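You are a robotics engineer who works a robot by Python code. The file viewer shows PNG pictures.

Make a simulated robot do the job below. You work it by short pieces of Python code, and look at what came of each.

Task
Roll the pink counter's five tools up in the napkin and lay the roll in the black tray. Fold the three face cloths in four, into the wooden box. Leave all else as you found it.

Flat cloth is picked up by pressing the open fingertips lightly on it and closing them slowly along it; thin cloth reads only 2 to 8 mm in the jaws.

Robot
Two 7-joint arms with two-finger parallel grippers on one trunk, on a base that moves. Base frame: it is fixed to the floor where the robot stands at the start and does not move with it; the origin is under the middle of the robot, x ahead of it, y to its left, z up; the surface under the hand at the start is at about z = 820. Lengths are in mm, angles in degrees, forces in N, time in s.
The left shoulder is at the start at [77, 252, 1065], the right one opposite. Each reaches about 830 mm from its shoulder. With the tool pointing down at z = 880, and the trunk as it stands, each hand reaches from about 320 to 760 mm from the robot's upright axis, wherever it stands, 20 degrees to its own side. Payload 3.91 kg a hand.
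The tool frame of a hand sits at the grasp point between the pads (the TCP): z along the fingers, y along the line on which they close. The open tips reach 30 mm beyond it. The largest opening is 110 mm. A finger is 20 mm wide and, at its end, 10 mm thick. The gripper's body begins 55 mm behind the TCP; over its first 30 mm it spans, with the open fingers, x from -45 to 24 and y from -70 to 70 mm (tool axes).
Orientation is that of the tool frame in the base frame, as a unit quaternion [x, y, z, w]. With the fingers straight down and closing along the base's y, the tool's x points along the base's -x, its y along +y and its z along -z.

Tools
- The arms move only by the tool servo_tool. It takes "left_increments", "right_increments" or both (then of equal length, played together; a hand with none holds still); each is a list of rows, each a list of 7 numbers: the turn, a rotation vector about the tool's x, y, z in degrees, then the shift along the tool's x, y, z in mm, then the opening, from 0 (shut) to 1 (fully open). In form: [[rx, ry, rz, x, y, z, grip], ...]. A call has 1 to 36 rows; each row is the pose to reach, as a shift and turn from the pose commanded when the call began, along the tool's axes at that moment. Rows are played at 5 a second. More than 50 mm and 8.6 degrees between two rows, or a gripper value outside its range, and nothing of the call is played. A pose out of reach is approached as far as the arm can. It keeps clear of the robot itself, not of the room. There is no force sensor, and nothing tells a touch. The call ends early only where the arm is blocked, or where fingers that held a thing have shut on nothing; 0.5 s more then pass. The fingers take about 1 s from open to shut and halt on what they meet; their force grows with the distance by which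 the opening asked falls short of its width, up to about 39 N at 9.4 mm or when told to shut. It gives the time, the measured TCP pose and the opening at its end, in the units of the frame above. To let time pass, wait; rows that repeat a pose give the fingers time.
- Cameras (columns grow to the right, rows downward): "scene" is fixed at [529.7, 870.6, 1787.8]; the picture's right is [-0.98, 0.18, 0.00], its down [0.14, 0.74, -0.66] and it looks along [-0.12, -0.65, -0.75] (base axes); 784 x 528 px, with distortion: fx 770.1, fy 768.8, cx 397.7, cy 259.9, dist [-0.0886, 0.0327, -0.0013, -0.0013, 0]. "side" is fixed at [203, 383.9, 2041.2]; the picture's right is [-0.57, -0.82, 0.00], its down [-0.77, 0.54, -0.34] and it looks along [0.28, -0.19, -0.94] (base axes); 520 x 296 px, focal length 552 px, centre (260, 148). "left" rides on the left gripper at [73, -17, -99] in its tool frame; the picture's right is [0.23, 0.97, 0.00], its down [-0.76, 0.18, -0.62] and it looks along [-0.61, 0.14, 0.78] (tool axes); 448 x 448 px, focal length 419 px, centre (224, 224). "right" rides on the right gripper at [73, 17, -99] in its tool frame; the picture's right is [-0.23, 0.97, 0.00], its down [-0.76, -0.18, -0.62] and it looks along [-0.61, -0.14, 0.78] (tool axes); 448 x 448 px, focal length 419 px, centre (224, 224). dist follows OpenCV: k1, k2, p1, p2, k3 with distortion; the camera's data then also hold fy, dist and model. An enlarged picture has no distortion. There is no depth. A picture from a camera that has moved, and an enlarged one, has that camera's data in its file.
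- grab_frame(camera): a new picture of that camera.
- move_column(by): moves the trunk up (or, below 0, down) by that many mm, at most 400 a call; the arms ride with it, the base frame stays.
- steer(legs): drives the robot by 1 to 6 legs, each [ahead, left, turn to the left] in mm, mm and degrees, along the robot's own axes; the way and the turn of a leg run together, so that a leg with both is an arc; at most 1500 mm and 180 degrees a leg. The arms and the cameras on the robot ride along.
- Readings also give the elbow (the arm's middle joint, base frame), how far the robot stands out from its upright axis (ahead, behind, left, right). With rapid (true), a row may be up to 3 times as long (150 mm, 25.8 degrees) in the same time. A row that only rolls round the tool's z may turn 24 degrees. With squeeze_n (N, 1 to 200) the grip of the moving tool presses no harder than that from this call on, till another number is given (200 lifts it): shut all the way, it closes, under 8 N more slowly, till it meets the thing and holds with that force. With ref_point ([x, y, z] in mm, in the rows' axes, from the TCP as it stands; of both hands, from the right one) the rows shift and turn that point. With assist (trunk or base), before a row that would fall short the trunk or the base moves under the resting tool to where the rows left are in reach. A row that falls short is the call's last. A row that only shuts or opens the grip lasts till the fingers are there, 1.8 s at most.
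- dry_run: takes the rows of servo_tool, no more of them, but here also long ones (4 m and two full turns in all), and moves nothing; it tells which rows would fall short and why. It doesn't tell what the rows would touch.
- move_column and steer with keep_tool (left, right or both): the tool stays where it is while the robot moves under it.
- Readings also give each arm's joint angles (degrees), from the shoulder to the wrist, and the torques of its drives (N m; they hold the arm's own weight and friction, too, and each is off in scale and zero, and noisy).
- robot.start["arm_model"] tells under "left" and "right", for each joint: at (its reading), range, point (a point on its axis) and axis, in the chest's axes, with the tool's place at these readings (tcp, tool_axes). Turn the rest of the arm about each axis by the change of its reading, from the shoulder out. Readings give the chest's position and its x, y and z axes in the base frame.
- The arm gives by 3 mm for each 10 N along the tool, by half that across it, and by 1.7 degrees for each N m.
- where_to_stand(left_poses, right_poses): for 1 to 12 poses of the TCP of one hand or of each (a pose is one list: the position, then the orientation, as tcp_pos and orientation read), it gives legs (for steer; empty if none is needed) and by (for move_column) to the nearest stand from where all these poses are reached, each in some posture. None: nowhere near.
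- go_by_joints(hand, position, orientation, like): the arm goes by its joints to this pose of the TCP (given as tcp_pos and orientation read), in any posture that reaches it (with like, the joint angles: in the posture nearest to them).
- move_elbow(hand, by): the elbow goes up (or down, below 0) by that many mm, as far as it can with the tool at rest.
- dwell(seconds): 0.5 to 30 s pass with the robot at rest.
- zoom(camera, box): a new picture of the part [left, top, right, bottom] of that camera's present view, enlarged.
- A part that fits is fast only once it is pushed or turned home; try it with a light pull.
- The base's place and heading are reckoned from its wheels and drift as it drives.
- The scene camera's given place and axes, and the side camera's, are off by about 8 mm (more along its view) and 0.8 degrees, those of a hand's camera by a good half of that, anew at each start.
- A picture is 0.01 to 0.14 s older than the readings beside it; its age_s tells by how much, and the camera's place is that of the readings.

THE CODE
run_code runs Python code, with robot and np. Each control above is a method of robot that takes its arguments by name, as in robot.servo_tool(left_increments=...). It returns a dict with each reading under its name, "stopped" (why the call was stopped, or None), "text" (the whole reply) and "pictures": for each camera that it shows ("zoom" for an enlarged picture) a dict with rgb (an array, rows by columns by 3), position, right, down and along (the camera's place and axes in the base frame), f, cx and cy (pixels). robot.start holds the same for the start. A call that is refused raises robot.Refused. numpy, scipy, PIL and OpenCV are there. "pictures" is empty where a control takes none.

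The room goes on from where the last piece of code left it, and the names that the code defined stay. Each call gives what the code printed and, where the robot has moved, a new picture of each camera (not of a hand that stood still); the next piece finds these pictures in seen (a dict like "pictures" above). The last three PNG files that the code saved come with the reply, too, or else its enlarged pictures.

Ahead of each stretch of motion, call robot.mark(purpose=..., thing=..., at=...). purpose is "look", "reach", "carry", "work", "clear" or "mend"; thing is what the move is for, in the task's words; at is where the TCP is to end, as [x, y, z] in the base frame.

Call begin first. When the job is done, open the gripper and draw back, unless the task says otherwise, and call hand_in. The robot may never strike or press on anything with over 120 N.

Request:
begin()

```text
The code runs in /workdir/runs/start0.
time: 0.0
left_tcp_pos: [423.7, 343.1, 979.1]
left_orientation: [-0.002, 1.0, 0.002, -0.002]
left_gripper_width: 110.2
left_joint angles: [3.8, 120.0, 34.7, 119.7, 114.2, -79.9, 43.6]
left_joint torques: [9.69, 9.15, 5.74, -2.96, 0.03, 0.02, 0.05]
left_elbow: [183.9, 531.8, 1211.9]
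right_tcp_pos: [432.8, -22.7, 982.6]
right_orientation: [0.002, 1.0, 0.0, 0.002]
right_gripper_width: 110.2
right_joint angles: [126.5, 16.8, -76.0, 105.2, -82.0, 103.5, -89.9]
right_joint torques: [17.23, -0.81, 9.14, -1.37, 0.11, -0.24, 0.1]
right_elbow: [401.8, -320.2, 1097.0]
trunk travel left (down, up): [-328.0, 187.0]
robot x, y, heading: [-4.5, 4.2, -0.2]
stands out: [490.0, 310.0, 610.0, 380.0]
chest position: [59.5, 0.1, 1075.1]
chest axes: [[0.8471, 0.0, -0.5315], [0.0, 1.0, 0.0], [0.5315, 0.0, 0.8471]]
at 0 s; pictures: scene, right, left, side
```

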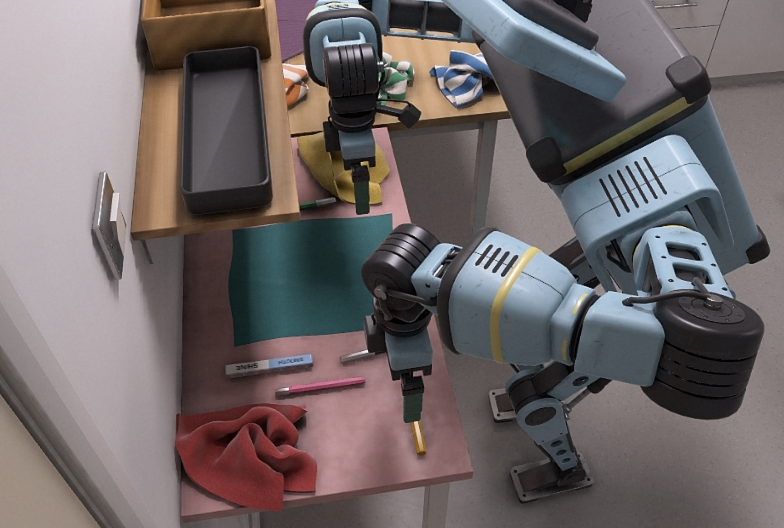

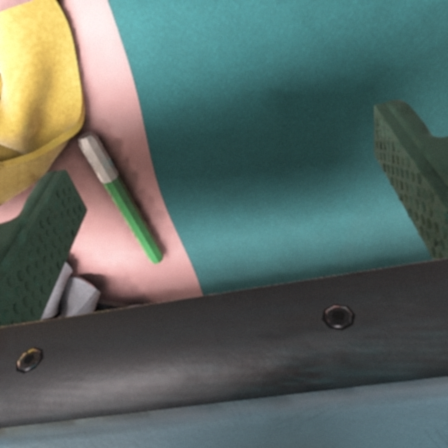

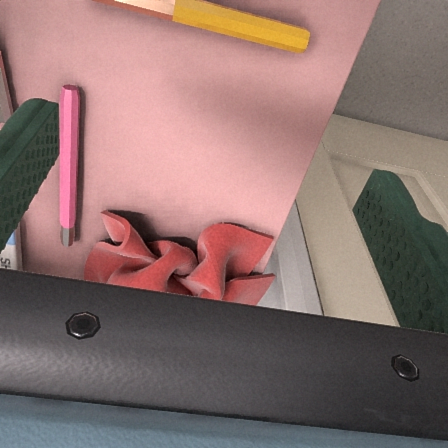

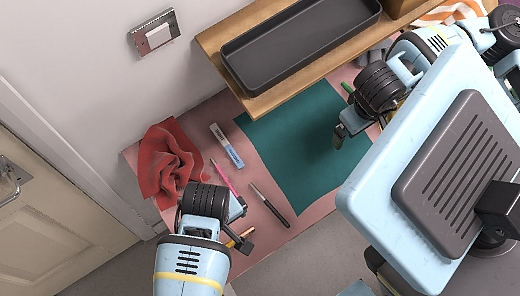

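```python
import json
print(robot.start.keys())
for k,v in robot.start.items():
    if k not in ('pictures',): print(k, v if k!='text' else '')
for c,p in robot.start['pictures'].items():
    print(c, {k:(v if k!='rgb' else v.shape) for k,v in p.items()})
r=robot.zoom(camera='scene', box=[150,290,480,528])
r=robot.zoom(camera='scene', box=[120,0,520,260])
r=robot.zoom(camera='side', box=[100,80,340,296])
```

```text
dict_keys(['stopped', 'text', 'time', 'left_tcp_pos', 'left_orientation', 'left_gripper_width', 'left_joint angles', 'left_joint torques', 'left_elbow', 'right_tcp_pos', 'right_orientation', 'right_gripper_width', 'right_joint angles', 'right_joint torques', 'right_elbow', 'trunk travel left (down, up)', 'robot x, y, heading', 'stands out', 'chest position', 'chest axes', 'pictures', 'arm_model'])
stopped None
text 
time 0.0
left_tcp_pos [423.7, 343.1, 979.1]
left_orientation [-0.002, 1.0, 0.002, -0.002]
left_gripper_width 110.2
left_joint angles [3.8, 120.0, 34.7, 119.7, 114.2, -79.9, 43.6]
left_joint torques [9.69, 9.15, 5.74, -2.96, 0.03, 0.02, 0.05]
left_elbow [183.9, 531.8, 1211.9]
right_tcp_pos [432.8, -22.7, 982.6]
right_orientation [0.002, 1.0, 0.0, 0.002]
right_gripper_width 110.2
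right_joint angles [126.5, 16.8, -76.0, 105.2, -82.0, 103.5, -89.9]
right_joint torques [17.23, -0.81, 9.14, -1.37, 0.11, -0.24, 0.1]
right_elbow [401.8, -320.2, 1097.0]
trunk travel left (down, up) [-328.0, 187.0]
robot x, y, heading [-4.5, 4.2, -0.2]
stands out [490.0, 310.0, 610.0, 380.0]
chest position [59.5, 0.1, 1075.1]
chest axes [[0.8471, 0.0, -0.5315], [0.0, 1.0, 0.0], [0.5315, 0.0, 0.8471]]
arm_model {'left': {'at': [3.75, 119.98, 34.72, 119.67, 114.23, -79.91, 43.63], 'range': [[-66.0, 170.0], [-23.0, 147.0], [-147.0, 147.0], [2.0, 144.0], [-164.0, 164.0], [-115.0, 115.0], [-172.0, 172.0]], 'point': [[20.0, 182.0, 0.0], [20.0, 252.0, 0.0], [16.7, 338.5, 49.8], [32.8, 531.7, 182.3], [112.5, 483.6, 225.8], [258.9, 342.4, 273.4], [288.0, 342.6, 226.7]], 'axis': [[0.0, -1.0, 0.0], [0.9979, 0.0, 0.0654], [0.0327, -0.8662, -0.4986], [0.6149, 0.4107, -0.6732], [-0.7008, 0.6761, -0.2277], [-0.5821, -0.7264, -0.3654], [-0.5287, -0.0032, 0.8488]], 'slides': [False, False, False, False, False, False, False], 'tcp': [359.3, 343.0, 112.1], 'tool_axes': [[-0.8488, -0.0037, -0.5287], [-0.0048, 1.0, 0.0008], [0.5287, 0.0032, -0.8488]]}, 'right': {'at': [126.45, 16.79, -76.02, 105.23, -81.96, 103.49, -89.91], 'range': [[-66.0, 170.0], [-23.0, 147.0], [-147.0, 147.0], [2.0, 144.0], [-164.0, 164.0], [-115.0, 115.0], [-172.0, 172.0]], 'point': [[20.0, -182.0, 0.0], [20.0, -252.0, 0.0], [96.9, -280.8, 56.8], [278.7, -320.3, 200.1], [289.6, -225.7, 239.0], [263.8, -22.6, 280.5], [293.2, -22.6, 234.0]], 'axis': [[0.0, -1.0, 0.0], [0.5941, 0.0, -0.8044], [0.7701, -0.2888, 0.5688], [-0.6327, -0.2313, 0.7391], [-0.1232, 0.9723, 0.1988], [-0.8456, 0.002, -0.5339], [0.5339, 0.0006, -0.8456]], 'slides': [False, False, False, False, False, False, False], 'tcp': [365.3, -22.5, 119.9], 'tool_axes':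 [[-0.8456, 0.0036, -0.5339], [0.0027, 1.0, 0.0024], [0.5339, 0.0006, -0.8456]]}}
scene {'position': array([ 529.7,  870.6, 1787.8]), 'right': array([-0.9829,  0.184 ,  0.    ]), 'down': array([ 0.138 ,  0.7371, -0.6615]), 'along': array([-0.1217, -0.6502, -0.75  ]), 'f': 770.1, 'cx': 397.7, 'cy': 259.9, 'fy': 768.8, 'dist': array([-0.0886,  0.0327, -0.0013, -0.0013,  0.    ]), 'model': 'radial', 'age_s': 0.118, 'rgb': (528, 784, 3)}
right {'position': array([ 359.3,   -4.3, 1081.1]), 'right': array([0.2316, 0.9728, 0.0017]), 'down': array([ 0.7585, -0.1817,  0.6258]), 'along': array([ 0.6091, -0.1436, -0.7799]), 'f': 419.2, 'cx': 224.0, 'cy': 224.0, 'age_s': 0.137, 'rgb': (448, 448, 3)}
left {'position': array([ 350.2,  325.2, 1078.2]), 'right': array([-0.2298,  0.9732,  0.0039]), 'down': array([0.7625, 0.1775, 0.6222]), 'along': array([ 0.6048,  0.146 , -0.7829]), 'f': 419.2, 'cx': 224.0, 'cy': 224.0, 'age_s': 0.128, 'rgb': (448, 448, 3)}
side {'position': array([ 203. ,  383.9, 2041.2]), 'right': array([-0.5688, -0.8225,  0.    ]), 'down': array([-0.7748,  0.5358, -0.3357]), 'along': array([ 0.2761, -0.1909, -0.942 ]), 'f': 552.3, 'cx': 260.0, 'cy': 148.0, 'age_s': 0.122, 'rgb': (296, 520, 3)}
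at 0 s; pictures: 002_zoom.png, 003_zoom.png, 004_zoom.png
```

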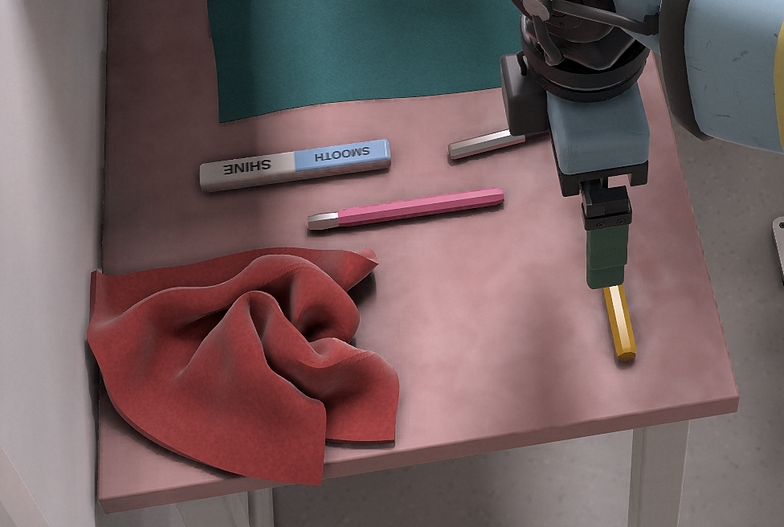

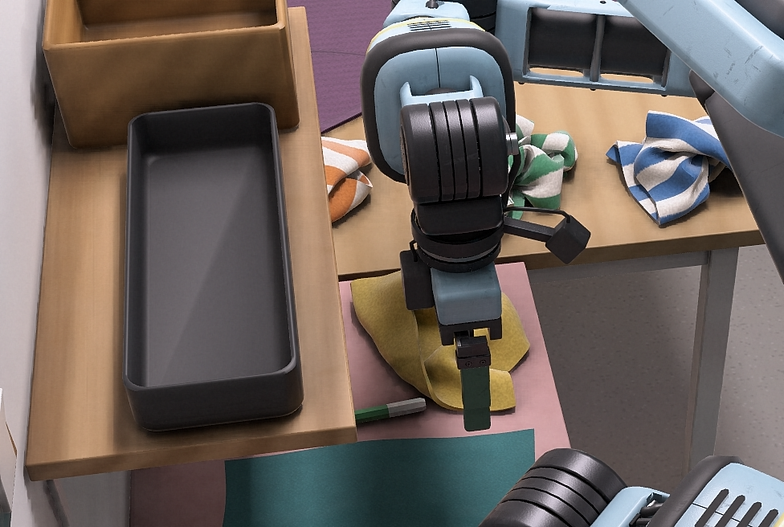

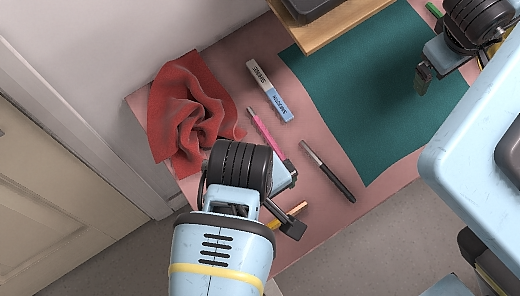

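```python
r=robot.zoom(camera='scene', box=[270,20,520,190])
r=robot.zoom(camera='side', box=[310,0,520,120])
r=robot.zoom(camera='right', box=[0,0,330,330])
```

```text
at 0 s; pictures: 005_zoom.png, 006_zoom.png, 007_zoom.png
```

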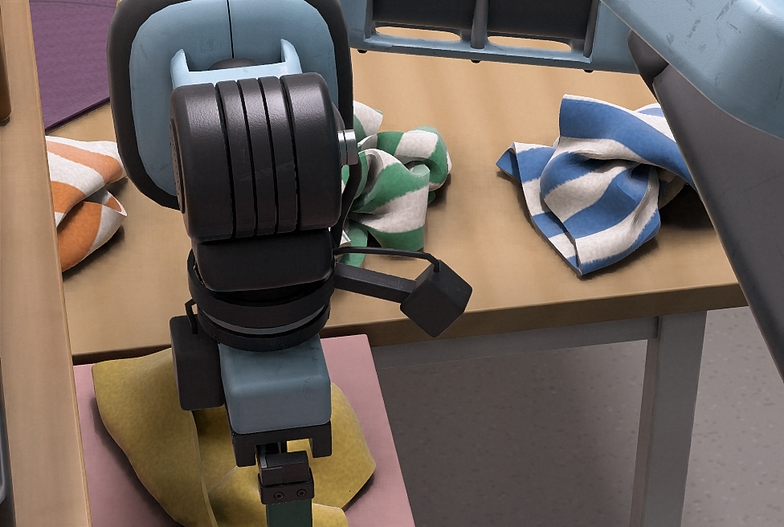

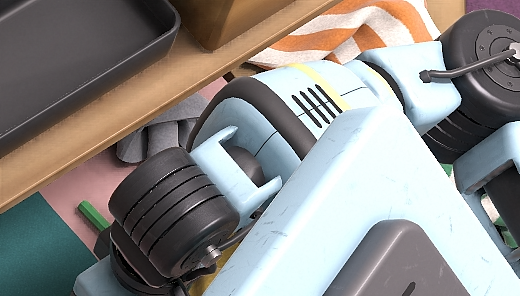

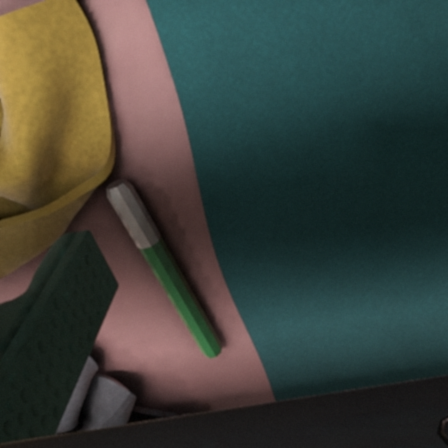

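```python
import cv2
from PIL import Image, ImageDraw
from scipy.spatial.transform import Rotation as Rot, Slerp
np.set_printoptions(precision=1, suppress=True, linewidth=160)
def ray(p,u,v):
    fx=p['f']; fy=p.get('fy',fx)
    if p.get('dist') is not None:
        K=np.array([[fx,0,p['cx']],[0,fy,p['cy']],[0,0,1.]])
        x,y=cv2.undistortPoints(np.array([[[u,v]]],float),K,np.array(p['dist'],float))[0,0]
    else:
        x=(u-p['cx'])/fx; y=(v-p['cy'])/fy
    d=np.array(p['along'])+x*np.array(p['right'])+y*np.array(p['down'])
    return np.array(p['position'],float), d/np.linalg.norm(d)
def onz(p,u,v,z=820):
    o,d=ray(p,u,v); return o+d*(z-o[2])/d[2]
def proj(p,P):
    P=np.atleast_2d(np.array(P,float))-np.array(p['position'])
    c=np.stack([P@p['right'],P@p['down'],P@p['along']],1)
    x=c[:,0]/c[:,2]; y=c[:,1]/c[:,2]
    if p.get('dist') is not None:
        k1,k2,p1,p2,k3=p['dist']; r2=x*x+y*y; k=1+k1*r2+k2*r2**2+k3*r2**3
        x,y=x*k+2*p1*x*y+p2*(r2+2*x*x), y*k+p1*(r2+2*y*y)+2*p2*x*y
    return np.stack([p['cx']+p['f']*x,p['cy']+p.get('fy',p['f'])*y],1)
def tri(*obs):
    A=np.zeros((3,3)); b=np.zeros(3); R=[]
    for p,u,v in obs:
        o,d=ray(p,u,v); M=np.eye(3)-np.outer(d,d); A+=M; b+=M@o; R.append((o,M))
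    X=np.linalg.solve(A,b)
    return X,[round(float(np.linalg.norm(M@(X-o))),1) for o,M in R]
def ortho(p,x0,x1,y0,y1,z=820,s=1.0,grid=50):
    # top view: up = +x, left = +y
    xs=np.arange(x1,x0,-1/s); ys=np.arange(y1,y0,-1/s)
    X,Y=np.meshgrid(xs,ys,indexing='ij')
    P=np.stack([X.ravel(),Y.ravel(),np.full(X.size,z)],1)
    uv=proj(p,P).astype(np.float32)
    dep=(P-p['position'])@p['along']; uv[dep<=1]=-10
    im=cv2.remap(np.ascontiguousarray(p['rgb']),uv[:,0].reshape(X.shape),uv[:,1].reshape(X.shape),cv2.INTER_CUBIC)
    im=Image.fromarray(im); d=ImageDraw.Draw(im,'RGBA')
    if grid:
        for x in range(int(np.ceil(x0/grid))*grid,int(x1)+1,grid):
            d.line([(0,(x1-x)*s),(im.size[0],(x1-x)*s)],fill=(255,255,255,60)); d.text((2,(x1-x)*s),str(x),fill=(255,255,0,255))
        for y in range(int(np.ceil(y0/grid))*grid,int(y1)+1,grid):
            d.line([((y1-y)*s,0),((y1-y)*s,im.size[1])],fill=(255,255,255,60)); d.text(((y1-y)*s+1,2),str(y),fill=(255,255,0,255))
    return im
S0=robot.start['pictures']
ortho(S0['scene'],250,900,-450,600,s=1.2).save('a.png')
ortho(S0['side'],250,900,-450,600,s=1.2).save('b.png')
sc=S0['scene']; sd=S0['side']
for n,a,b in [('shelf front-left',(299,213),(252,112)),('shelf back-left',(132,233),(195,37)),('napkin far-left',(236,345),(233,119)),('buffer end',(226,371),(213,124))]:
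    print(n,tri((sc,*a),(sd,*b)))
```

```text
shelf front-left (array([ 534.1,  171. , 1105. ]), [9.9, 9.9])
shelf back-left (array([ 736.5,  167.9, 1100.2]), [2.9, 2.9])
napkin far-left (array([654.3, 149.4, 814.7]), [6.0, 6.0])
buffer end (array([671. , 195.8, 815.5]), [5.5, 5.5])
at 0 s; pictures: a.png, b.png
```

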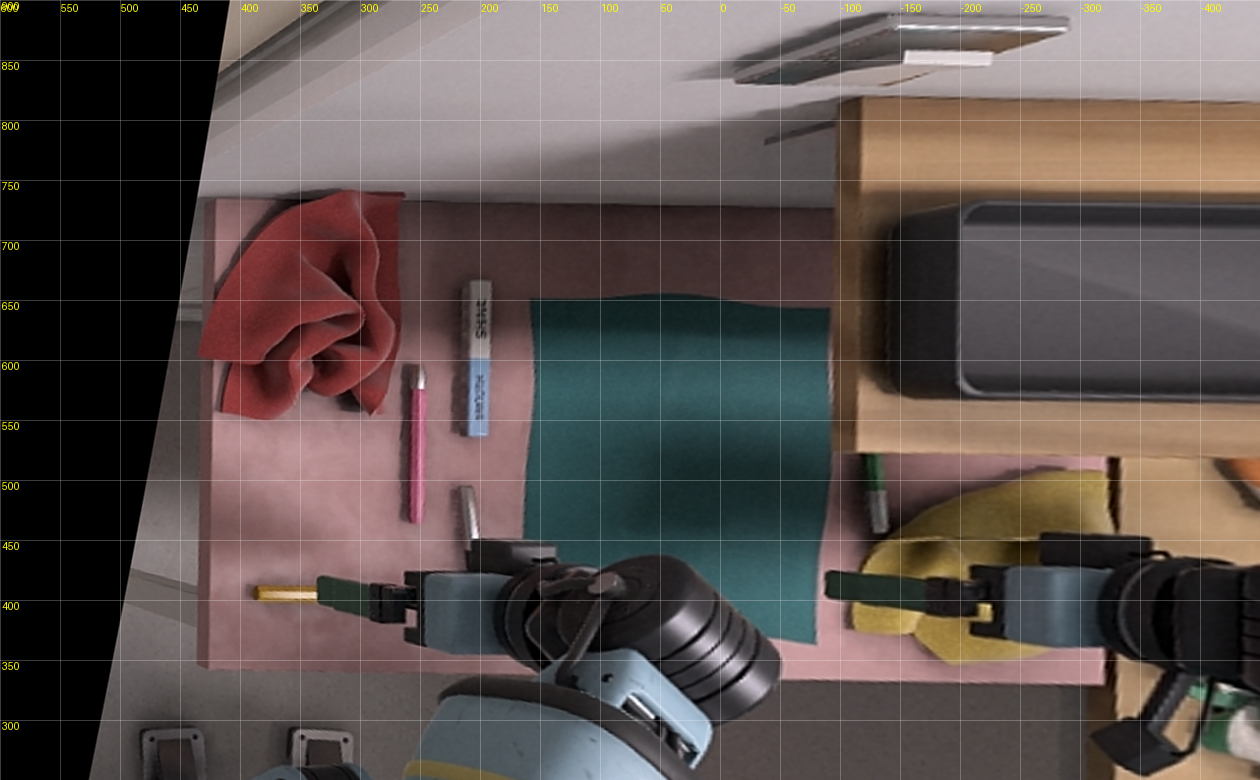

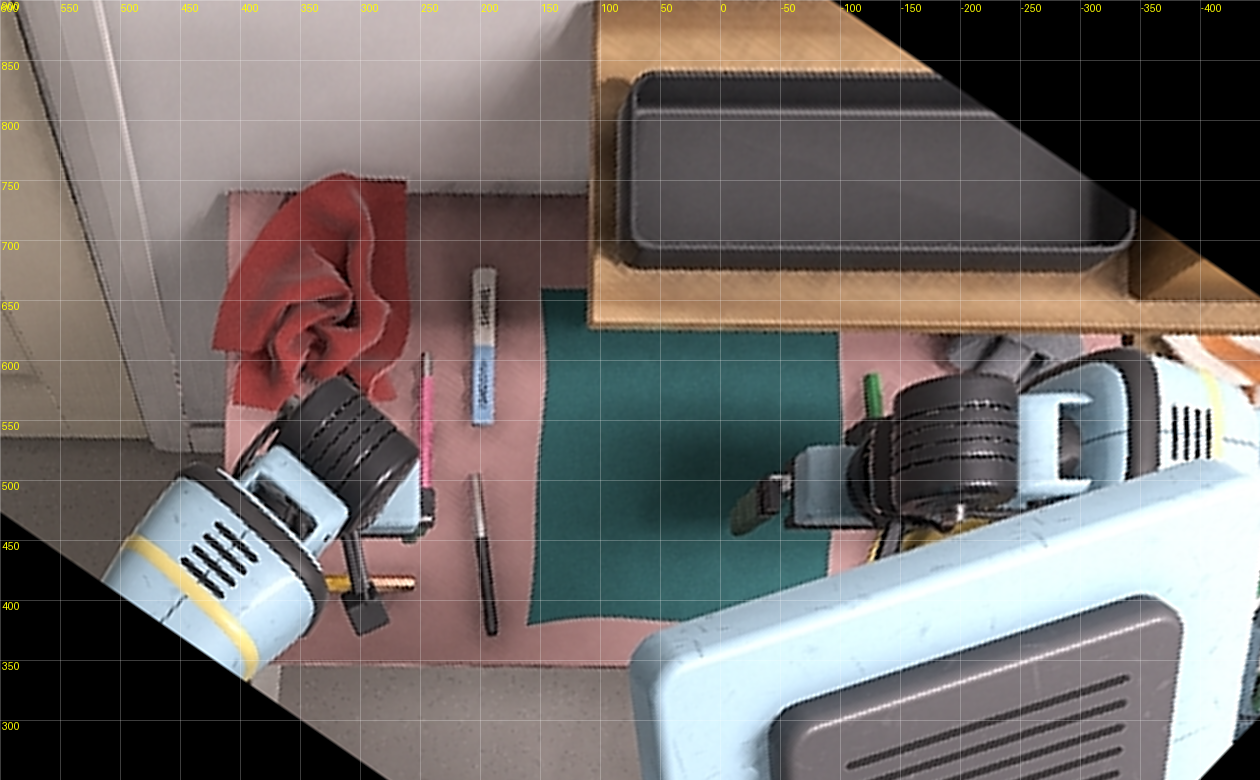

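```python
Z1=robot.zoom(camera='scene', box=[120,0,320,135])['pictures']['zoom']
Z2=robot.zoom(camera='scene', box=[215,335,405,425])['pictures']['zoom']
Z3=robot.zoom(camera='side', box=[180,0,440,130])['pictures']['zoom']
print({k:(v if k!='rgb' else v.shape) for k,v in Z1.items()})
```

```text
{'position': array([ 529.7,  870.6, 1787.8]), 'right': array([-1. ,  0.2,  0. ]), 'down': array([ 0.1,  0.7, -0.7]), 'along': array([-0.1, -0.7, -0.8]), 'f': 2906.3, 'cx': 1072.3, 'cy': 1000.0, 'age_s': 0.118, 'rgb': (527, 784, 3)}
at 0 s; pictures: 008_zoom.png, 009_zoom.png, 010_zoom.png
```

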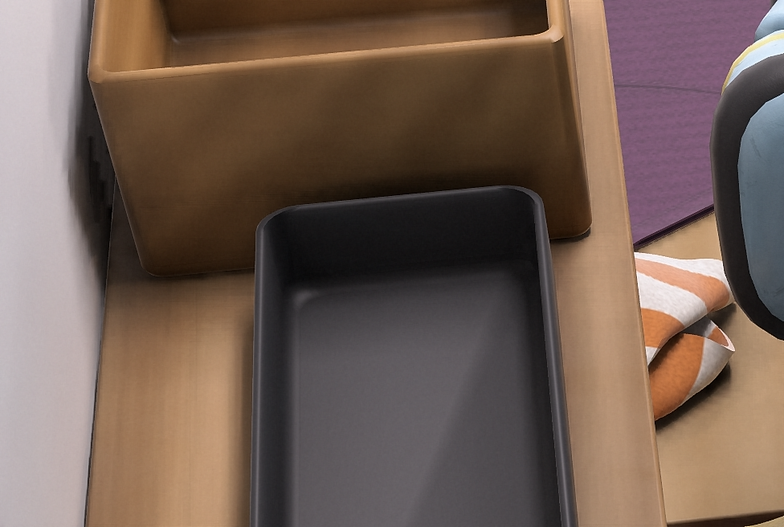

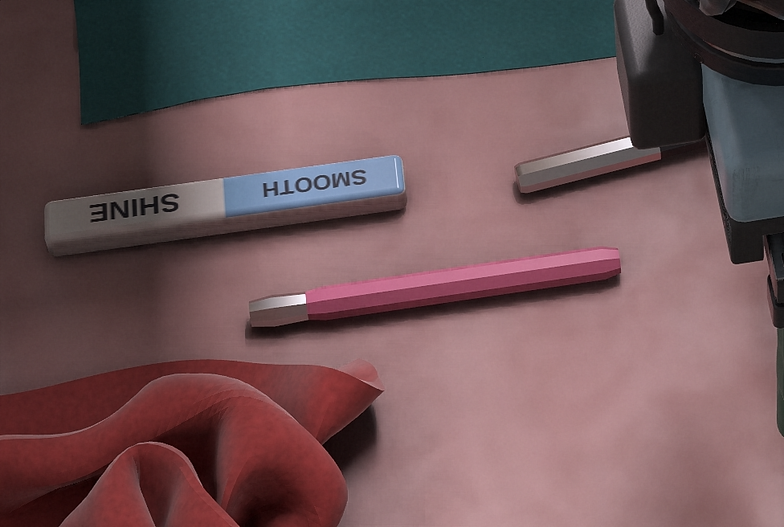

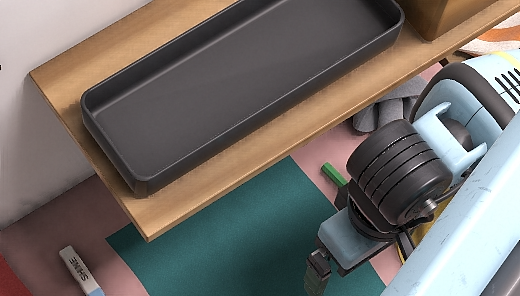

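```python
AM=robot.start['arm_model']
last={k:v for k,v in robot.start.items() if k not in('pictures','arm_model')}
def fk(hand,q,chest=None,axes=None):
    m=AM[hand]
    chest=np.array(last['chest position'] if chest is None else chest,float)
    C=np.array(last['chest axes'] if axes is None else axes,float).T
    R=np.eye(3); t=np.zeros(3); pts=[]; axs=[]
    for i in range(7):
        a=np.array(m['axis'][i]); a=a/np.linalg.norm(a); p=np.array(m['point'][i])
        pts.append(chest+C@(R@p+t)); axs.append(C@R@a)
        Ri=Rot.from_rotvec(a*np.radians(q[i]-m['at'][i])).as_matrix()
        t=t+R@(p-Ri@p); R=R@Ri
    tcp=chest+C@(R@np.array(m['tcp'])+t)
    T=C@R@np.array(m['tool_axes']).T
    return tcp,T,np.array(pts),np.array(axs)
for h in ('left','right'):
    tcp,T,pts,axs=fk(h,last[h+'_joint angles']); print(h,tcp); print(np.round(T,2).tolist()); print(pts); print(np.round(axs,2).tolist())
r=robot.dry_run(left_increments=[[0,0,0,0,-30,30,0.5],[0,0,45,-50,-60,60,0.5]])
print(r)
Z=robot.zoom(camera='scene', box=[230,0,480,230])['pictures']['zoom']
im=Image.fromarray(Z['rgb']); d=ImageDraw.Draw(im)
tcp,T,pts,axs=fk('right',last['right_joint angles'])
for P in list(pts[3:])+[tcp,tcp+T@[0,55,30],tcp+T@[0,-55,30],tcp+T@[73,17,-99]]:
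    u,v=proj(Z,P)[0]; d.ellipse([u-3,v-3,u+3,v+3],fill='red')
    rr=50*Z['f']/((P-Z['position'])@Z['along'])
for P in pts[[4,5]]:
    u,v=proj(Z,P)[0]; rr=50*Z['f']/((P-Z['position'])@Z['along']); d.ellipse([u-rr,v-rr,u+rr,v+rr],outline='yellow')
im.save('a.png')
Z=robot.zoom(camera='scene', box=[340,200,640,470])['pictures']['zoom']
im=Image.fromarray(Z['rgb']); d=ImageDraw.Draw(im)
tcp,T,pts,axs=fk('left',last['left_joint angles'])
for P in list(pts[3:])+[tcp,tcp+T@[0,55,30],tcp+T@[0,-55,30],tcp+T@[73,-17,-99]]:
    u,v=proj(Z,P)[0]; d.ellipse([u-3,v-3,u+3,v+3],fill='red')
for P in pts[[4,5]]:
    u,v=proj(Z,P)[0]; rr=50*Z['f']/((P-Z['position'])@Z['along']); d.ellipse([u-rr,v-rr,u+rr,v+rr],outline='yellow')
im.save('b.png')
```

```text
left [423.4 343.1 979.3]
[[-1.0, -0.0, -0.0], [-0.0, 1.0, 0.0], [0.0, 0.0, -1.0]]
[[  76.4  182.1 1064.5]
 [  76.4  252.1 1064.5]
 [ 100.1  338.6 1108.5]
 [ 184.1  531.7 1212.3]
 [ 274.7  483.6 1206.8]
 [ 424.   342.3 1169.3]
 [ 423.8  342.6 1114.2]]
[[0.0, -1.0, 0.0], [0.88, 0.0, -0.47], [-0.24, -0.87, -0.44], [0.16, 0.41, -0.9], [-0.71, 0.68, 0.18], [-0.69, -0.73, -0.0], [0.0, -0.0, 1.0]]
right [433.1 -22.5 983. ]
[[-1.0, 0.0, 0.0], [0.0, 1.0, 0.0], [-0.0, 0.0, -1.0]]
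[[  76.4 -181.9 1064.5]
 [  76.4 -251.9 1064.5]
 [ 171.8 -280.7 1071.8]
 [ 401.9 -320.3 1096.8]
 [ 431.8 -225.7 1124. ]
 [ 432.1  -22.6 1172.9]
 [ 432.4  -22.6 1117.9]]
[[0.0, -1.0, 0.0], [0.08, 0.0, -1.0], [0.95, -0.29, 0.07], [-0.14, -0.23, 0.96], [0.0, 0.97, 0.23], [-1.0, 0.0, -0.0], [0.0, 0.0, -1.0]]
{'stopped': None, 'text': 'every row is in reach', 'every row is in reach': '', 'pictures': {}}
at 0 s; pictures: scene, side, a.png, b.png
```

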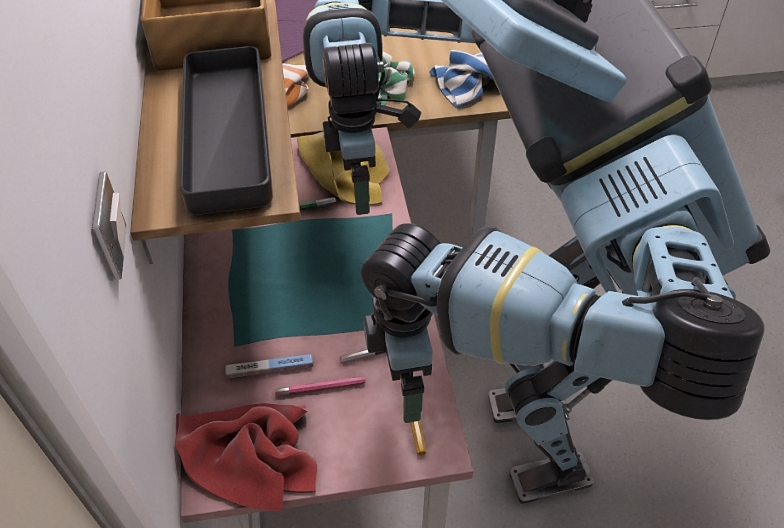

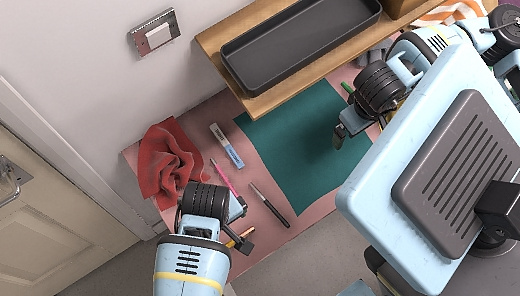

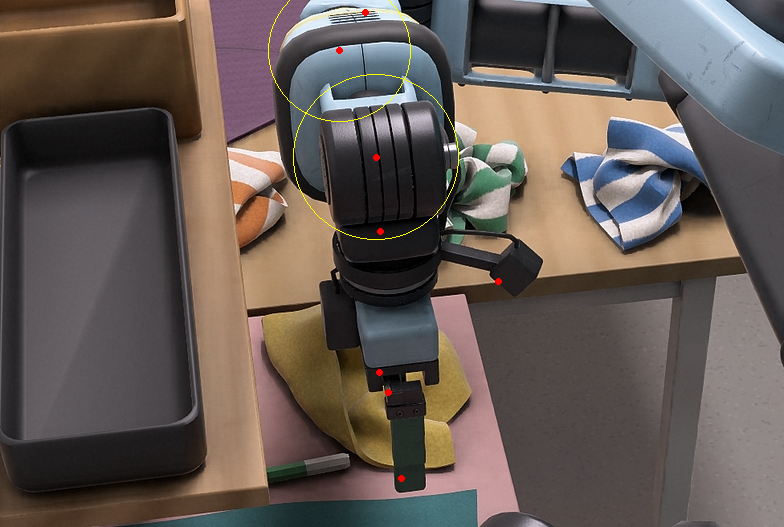

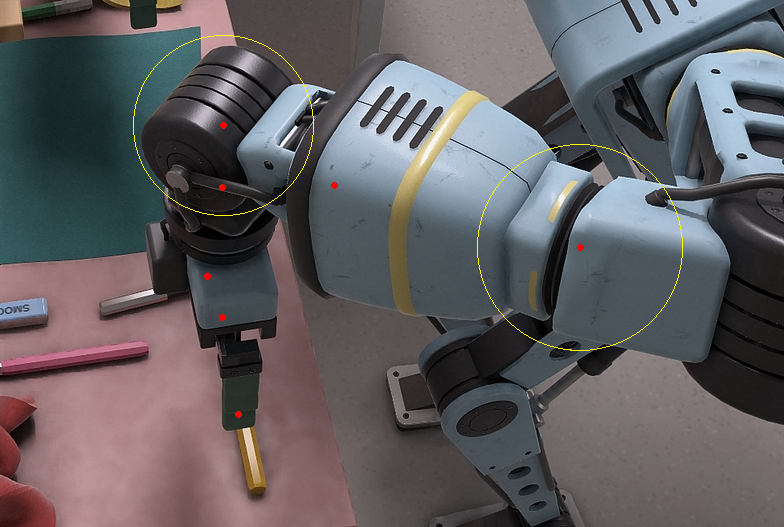

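```python
def toolT(r,h):
    return np.array(r[h+'_tcp_pos'],float), Rot.from_quat(r[h+'_orientation']).as_matrix()
def drawfingers(p,pos,R,w,im=None):
    im=im or Image.fromarray(p['rgb']); d=ImageDraw.Draw(im)
    for s in(-1,1):
        loop=[[10,s*w/2,-20],[10,s*w/2,30],[-10,s*w/2,30],[-10,s*w/2,-20]]
        uv=proj(p,[pos+R@np.array(a) for a in loop]); d.line([tuple(a) for a in uv],fill='red')
        loop=[[10,s*w/2,30],[10,s*(w/2+10),30],[10,s*(w/2+10),10]]
        uv=proj(p,[pos+R@np.array(a) for a in loop]); d.line([tuple(a) for a in uv],fill='yellow')
    return im
ims=[]
for h,boxes in (('left',[[0,70,130,200],[318,145,448,275]]),('right',[[0,145,130,275],[318,70,448,200]])):
    for b in boxes:
        Z=robot.zoom(camera=h,box=b)['pictures']['zoom']
        ims.append(drawfingers(Z,*toolT(last,h),110))
def sheet(ims,n=2,name='a.png'):
    w=max(i.size[0] for i in ims); h=max(i.size[1] for i in ims)
    S=Image.new('RGB',(w*n,h*((len(ims)+n-1)//n)))
    for k,i in enumerate(ims): S.paste(i,((k%n)*w,(k//n)*h))
    S.save(name)
sheet(ims)
ortho(S0['left'],350,720,170,480,z=826,s=2.5,grid=20).save('b.png')
ortho(S0['right'],350,720,-280,60,z=826,s=2.5,grid=20).save('c.png')
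```

```text
at 0 s; pictures: a.png, b.png, c.png
```

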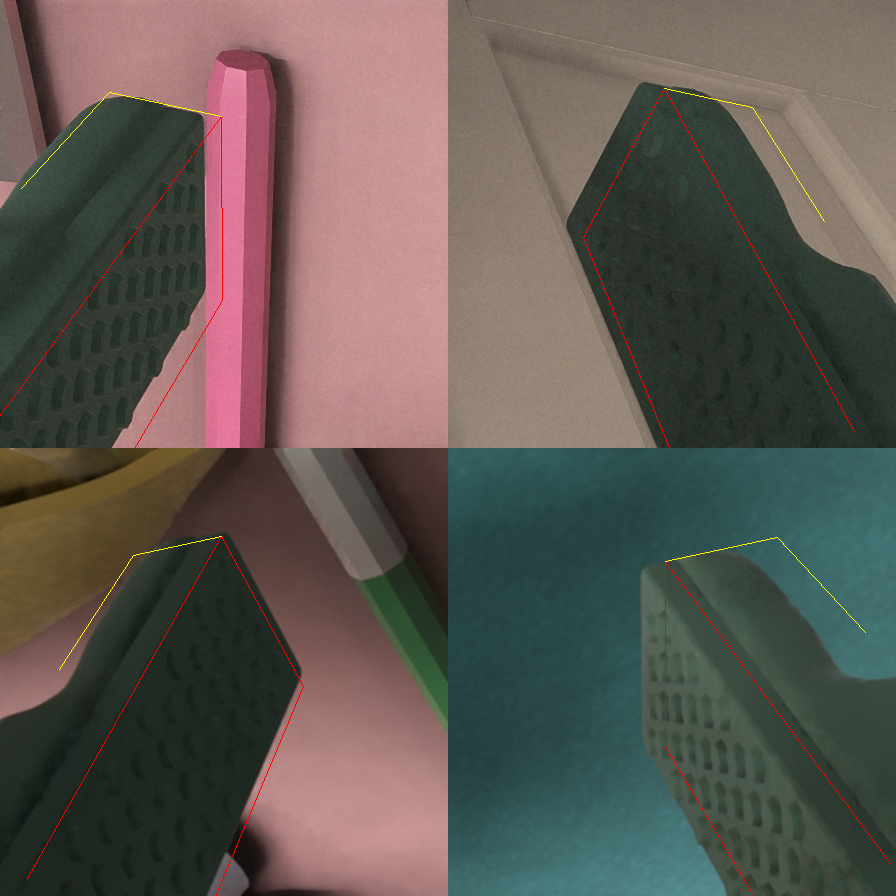

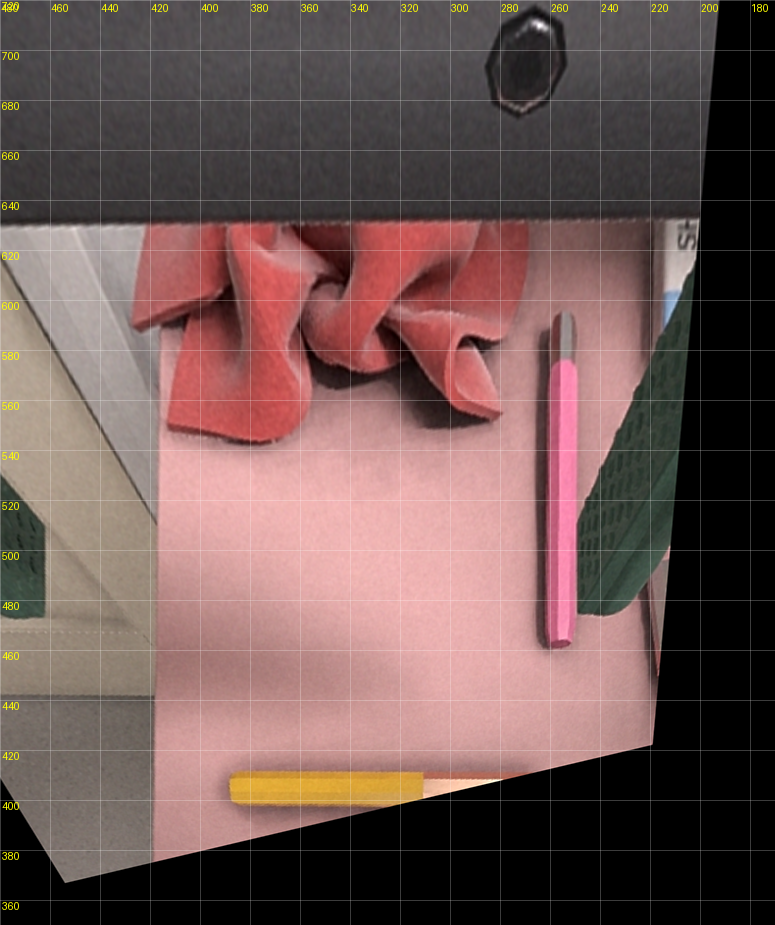

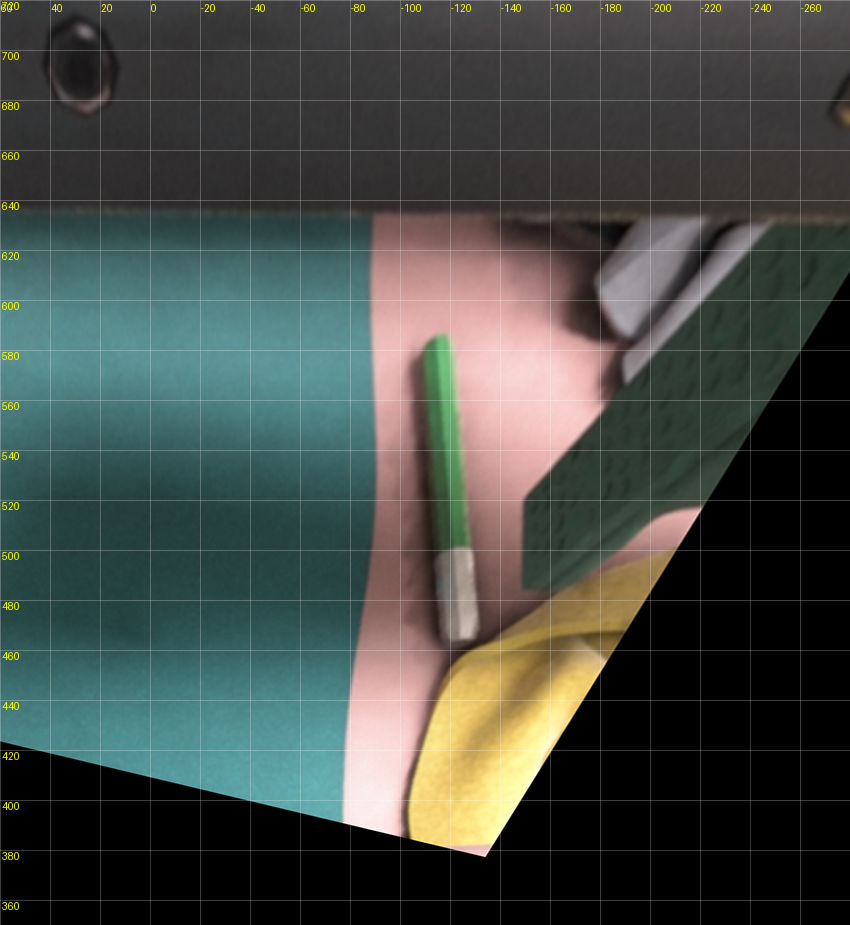

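```python
lib = r'''
import numpy as np, cv2
from PIL import Image, ImageDraw
from scipy.spatial.transform import Rotation as Rot
from scipy.interpolate import PchipInterpolator, CubicHermiteSpline
from scipy.optimize import least_squares
R0=np.diag([-1.,1,-1])
def Rx(a): return Rot.from_euler('x',a,degrees=True).as_matrix()
def Ry(a): return Rot.from_euler('y',a,degrees=True).as_matrix()
def Rz(a): return Rot.from_euler('z',a,degrees=True).as_matrix()
def ori(yaw=0,pitch=0,roll=0):
    # yaw about base z; pitch>0: hand leans to its camera side; roll about the (yawed) forward axis, >0: hand leans to its right
    return Rz(yaw)@Rx(roll)@Ry(-pitch)@R0
def tcp_from_tip(tip,R): return np.array(tip,float)-30*R[:,2]
def low_z(R,w):
    # lowest point of the fingertips relative to the TCP
    return min((R@np.array([a,s*b,30.]))[2] for a in(-10,10) for s in(-1,1) for b in (w/2,w/2+8))
CAL={c:np.zeros(6) for c in('scene','side','left','right')}
def fix(p,c,cal=None):
    d=CAL[c] if cal is None else cal
    A=np.stack([p['right'],p['down'],p['along']],1)
    U,_,Vt=np.linalg.svd(A); A=U@Vt
    B=A@Rot.from_rotvec(np.radians(d[3:])).as_matrix()
    q=dict(p); q['position']=np.array(p['position'])+A@d[:3]; q['right'],q['down'],q['along']=B.T; q['raw']=p; q['cam']=c
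    return q
def pic(c): return fix(robot.grab_frame(camera=c)['pictures'][c],c)
def zoom(c,box): return fix(robot.zoom(camera=c,box=[int(round(b)) for b in box])['pictures']['zoom'],c)
def ik_step(hand,q,pos,R,it=30,W=None):
    q=np.array(q,float); rg=np.array(AM[hand]['range'])
    for _ in range(it):
        tcp,T,pts,axs=fk(hand,q)
        e=np.r_[pos-tcp,200*Rot.from_matrix(R@T.T).as_rotvec()]
        if np.linalg.norm(e)<0.2: break
        J=np.vstack([np.cross(axs,tcp-pts).T,200*axs.T])
        m=np.minimum(q-rg[:,0],rg[:,1]-q)
        w=np.ones(7)
        dq=J.T@np.linalg.solve(J@J.T+25*np.eye(6),e)
        toward=np.sign(dq)==np.sign(q-rg.mean(1))
        w[toward]=np.clip(m[toward]/20,0.001,1)
        Jw=J*w
        dq=w*(Jw.T@np.linalg.solve(Jw@Jw.T+25*np.eye(6),e))
        dq=np.degrees(dq); s=np.abs(dq).max()
        if s>8: dq*=8/s
        q=np.clip(q+dq,rg[:,0],rg[:,1])
    return q,np.linalg.norm(e)
OBS={'shelf':([530,-520,1080],[740,174,1104]),'wall':([738,-2000,0],[900,2000,2500]),
     'counter':([338,-322,795],[738,422,820]),'tray':([572,-170,1100],[700,150,1148]),'box':([545,-380,1100],[732,-175,1215])}
def boxdist(P,b):
    lo,hi=np.array(b[0],float),np.array(b[1],float)
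    d=np.maximum(lo-P,P-hi); return np.linalg.norm(np.maximum(d,0),axis=-1)+np.minimum(d.max(-1),0)
def spheres(hand,q,pos,R):
    tcp,T,pts,axs=fk(hand,q); S=[]
    w=pts[5]; f=-axs[4] if np.dot(axs[4],pts[4]-w)<0 else axs[4]
    S.append(('wrist',w,50))
    for s,r in((45,38),(90,62),(130,62),(170,54),(230,48)): S.append(('fore',w+f*s,r))
    S.append(('elbow',pts[3],62))
    for t in(.3,.6): S.append(('upper',pts[3]+(pts[1]-pts[3])*t,60))
    S.append(('flange',pos+R@[0,0,-135],42))
    sg=-1 if hand=='left' else 1
    S.append(('cam',pos+R@[80,17*sg,-108],24))
    for a in(-45,24):
        for b in(-70,0,70):
            for c in(-55,-85):
                if a==-45 and b!=0: S.append(('body',pos+R@[-24,b,c],0)); S.append(('body',pos+R@[a,b*0.5,c],0))
                else: S.append(('body',pos+R@[a,b,c],0))
    return S
def clearance(hand,q,pos,R,obs=None):
    S=spheres(hand,q,pos,R); P=np.array([s[1] for s in S]); r=np.array([s[2] for s in S]); out={}
    for n,b in (obs or OBS).items():
        d=boxdist(P,b)-r; i=d.argmin(); out[n]=(d[i],S[i][0])
    return out
def K(L=None,R=None,gl=None,gr=None,n=None,v=36,w=7.0,stop=False):
    return dict(left=L,right=R,g=dict(left=gl,right=gr),n=n,v=v,w=w,stop=stop)
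def traj(keys,start=None):
    start=start or cmd
    hands=[h for h in('left','right') if any(k[h] is not None or k['g'][h] is not None for k in keys)]
    P={h:[np.array(start[h][0],float)] for h in hands}; Q={h:[Rot.from_matrix(start[h][1]).as_quat()] for h in hands}; G={h:[start[h][2]] for h in hands}
    ns=[]
    for k in keys:
        n=1
        for h in hands:
            if k[h] is None: p,q=P[h][-1],Q[h][-1]
            else:
                p=np.array(k[h][0],float); q=Rot.from_matrix(k[h][1]).as_quat()
                if q@Q[h][-1]<0: q=-q
            ang=np.degrees(2*np.arccos(min(1,abs(q@Q[h][-1]))))
            n=max(n,np.linalg.norm(p-P[h][-1])/k['v'],ang/k['w'])
            P[h].append(p); Q[h].append(q); G[h].append(G[h][-1] if k['g'][h] is None else k['g'][h])
        ns.append(max(int(np.ceil(n-0.2)),k['n'] or 1))
    for _ in range(60):
        t=np.r_[0,np.cumsum(ns)]; tt=np.arange(0,t[-1]+1); out={}; bad=set()
        for h in hands:
            Y=np.hstack([np.array(P[h]),np.array(Q[h])])
            D=PchipInterpolator(t,Y).derivative()(t)
            D[0]=(Y[1]-Y[0])/ns[0]*0.5; D[-1]=(Y[-1]-Y[-2])/ns[-1]*0.3
            for i,k in enumerate(keys):
                if k['stop']: D[i+1]=0
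            Z=CubicHermiteSpline(t,Y,D)(tt); p=Z[:,:3]; R=Rot.from_quat(Z[:,3:])
            g=np.interp(tt,t,G[h])
            dp=np.linalg.norm(np.diff(p,axis=0),axis=1); da=np.degrees((R[:-1].inv()*R[1:]).magnitude())
            for j in np.where((dp>49)|(da>8.45))[0]: bad.add(int(np.searchsorted(t,j,side='right')-1))
            out[h]=[(p[i],R[i].as_matrix(),float(g[i])) for i in range(1,len(tt))]
        if not bad: break
        for i in bad: ns[i]+=1
    return out
def torows(seq,base):
    p0,Rb=base[0],base[1]
    return [[float(x) for x in np.r_[np.degrees(Rot.from_matrix(Rb.T@R).as_rotvec()),Rb.T@(p-p0),min(1,max(0,g/110.))]] for p,R,g in seq]
def check(T,q0=None,dry=True,verbose=True):
    res={}
    for h,seq in T.items():
        q=np.array((q0 or {}).get(h,last[h+'_joint angles']),float); worst={}; emax=0; qs=[]
        for i,(p,R,g) in enumerate(seq):
            q,e=ik_step(h,q,p,R); emax=max(emax,e); qs.append(q)
            for n,(d,part) in clearance(h,q,p,R).items():
                if n not in worst or d<worst[n][0]: worst[n]=(round(float(d)),part,i)
        res[h]=q
        if verbose: print(h,len(seq),'rows; ikerr %.1f'%emax,'q',np.round(q).astype(int).tolist(),'elbow',np.round(fk(h,q)[2][3]).astype(int).tolist(),{n:w for n,w in worst.items() if w[0]<60})
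    if dry and q0 is None:
        n=len(next(iter(T.values())))
        idx=list(range(n)) if n<=36 else sorted(set(np.round(np.linspace(0,n-1,36)).astype(int)))
        print('dry:',robot.dry_run(**{h+'_increments':torows([s[i] for i in idx],cmd[h]) for h,s in T.items()})['text'])
    return res
def upd(r):
    for k,v in r.items():
        if k not in('pictures',): last[k]=v
def report():
    for h in('left','right'):
        p,R=toolT(last,h); e=p-cmd[h][0]; a=np.degrees(Rot.from_matrix(R@cmd[h][1].T).as_rotvec())
        print(h,'tcp',p,'err',e,'rot',a,'w',last[h+'_gripper_width'],'q',np.round(last[h+'_joint angles']).astype(int).tolist(),'elb',np.round(last[h+'_elbow']).astype(int).tolist())
    print('t',last['time'],'chest',last['chest position'],'stopped',last['stopped'])
def resync(hands=('left','right')):
    for h in hands:
        p,R=toolT(last,h); cmd[h]=(p,R,cmd[h][2])
def play(T,quiet=False,**kw):
    n=len(next(iter(T.values()))); k=int(np.ceil(n/36)); cuts=np.round(np.linspace(0,n,k+1)).astype(int)
    for a,b in zip(cuts[:-1],cuts[1:]):
        r=robot.servo_tool(**{h+'_increments':torows(s[a:b],cmd[h]) for h,s in T.items()},**kw)
        upd(r)
        for h,s in T.items(): cmd[h]=s[b-1]
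        if r['stopped']:
            print('STOPPED',r['stopped']); print(r['text']); report(); raise RuntimeError('stopped')
    if not quiet: report()
    return r
def go(*keys,quiet=False,**kw): return play(traj(keys),quiet=quiet,**kw)
def endof(T,start=None):
    s=dict(start or cmd)
    for h,q in T.items(): s[h]=q[-1]
    return s
def mark(purpose,thing,at): robot.mark(purpose=purpose,thing=thing,at=[float(round(a,1)) for a in at])
'''
open('lib.py','w').write(lib); exec(lib)
cmd={'left':(np.array([423.6,343.1,979.2]),R0.copy(),110.),'right':(np.array([432.9,-22.6,982.8]),R0.copy(),110.)}
# hand camera calibration from fingertip corners
FOBS={'left':[],'right':[]}
for h,items in (('left',[([0,70,130,200],-1,(204,113),(205,296)),([318,145,448,275],1,(195,81),(118,225))]),
                ('right',[([0,145,130,275],-1,(228,85),(304,230)),([318,70,448,200],1,(194,120),(194,304))])):
    pos,R=toolT(last,h)
    for b,s,a1,a2 in items:
        Z=robot.zoom(camera=h,box=b)['pictures']['zoom']; Z={k:v for k,v in Z.items() if k!='rgb'}
        FOBS[h]+=[(Z,pos+R@[10,s*55,30],a1),(Z,pos+R@[-10,s*55,30],a2)]
    def f(x):
        return np.r_[np.concatenate([(proj(fix(Z,h,x),P)[0]-a)/3 for Z,P,a in FOBS[h]]),x[:3]/2.5,x[3:]/0.3]
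    s=least_squares(f,np.zeros(6)); CAL[h]=s.x; print(h,np.round(s.x,2).tolist(),np.round(s.fun[:8]*3,1))
Ry_=ori(-90,15)
T=traj([K(L=(tcp_from_tip([405,323,880],Ry_),Ry_),gl=45)]); check(T)
Rg=ori(3,15)
T=traj([K(R=(tcp_from_tip([470,-119,880],Rg),Rg),gr=36)]); check(T)
Image.fromarray(np.zeros((8,8,3),np.uint8)).save('a.png')
```

```text
left [1.66, 0.61, -0.76, -0.09, 0.06, 0.24] [-0.7 -1.1  1.5 -0.   0.5 -1.9 -1.1  3.6]
right [0.89, 0.55, -3.81, -0.01, 0.06, -0.26] [-1.8 -0.3  1.3  1.8 -0.2  1.2  1.  -2.6]
left 15 rows; ikerr 0.1 q [-8, 106, 39, 124, 110, -72, -49] elbow [163, 568, 1132] {}
dry: every row is in reach
right 4 rows; ikerr 0.0 q [120, 36, -82, 122, -103, 95, -98] elbow [362, -424, 1056] {'shelf': (43, 'fore', 0), 'box': (55, 'fore', 0)}
dry: every row is in reach
at 0 s; pictures: scene, side, a.png
```

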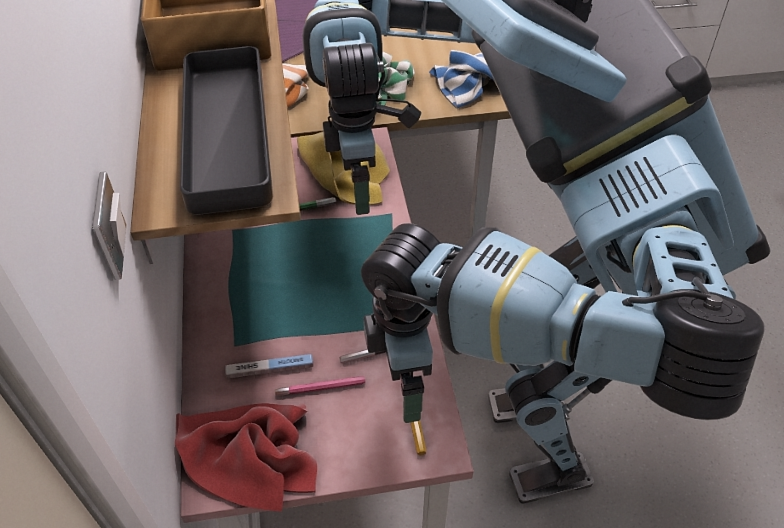

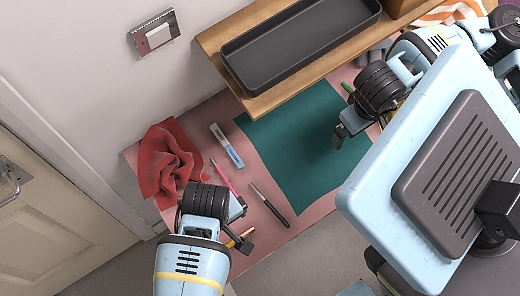

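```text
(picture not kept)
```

```python
P0={c:fix(S0[c],c) for c in S0}
Ry_=ori(-90,15); Rg=ori(3,15)
mark('reach','yellow and green tools',tcp_from_tip([405,323,826],Ry_))
go(K(L=(tcp_from_tip([405,333,865],Ry_),Ry_),R=(tcp_from_tip([505,-119,868],Rg),Rg),gl=40,gr=34))
P1={c:pic(c) for c in('scene','side','left','right')}
ortho(P1['left'],320,520,150,430,z=826,s=3,grid=20).save('a.png')
ortho(P1['right'],420,660,-230,-20,z=826,s=3,grid=20).save('b.png')
```

```text
left tcp [404.9 340.9 893.9] err [-0.1  0.1 -0.1] rot [0.2 0.4 0.4] w 40.1 q [-7, 105, 36, 123, 109, -70, -51] elb [160, 569, 1128]
right tcp [ 496.7 -119.7  897.3] err [-0.5 -0.3  0.3] rot [-0.3  0.  -0.1] w 33.7 q [121, 35, -86, 115, -104, 90, -103] elb [366, -419, 1062]
t 3.5 chest [59.4, 0.1, 1075.1] stopped None
at 4 s; pictures: scene, right, left, side, a.png, b.png
```

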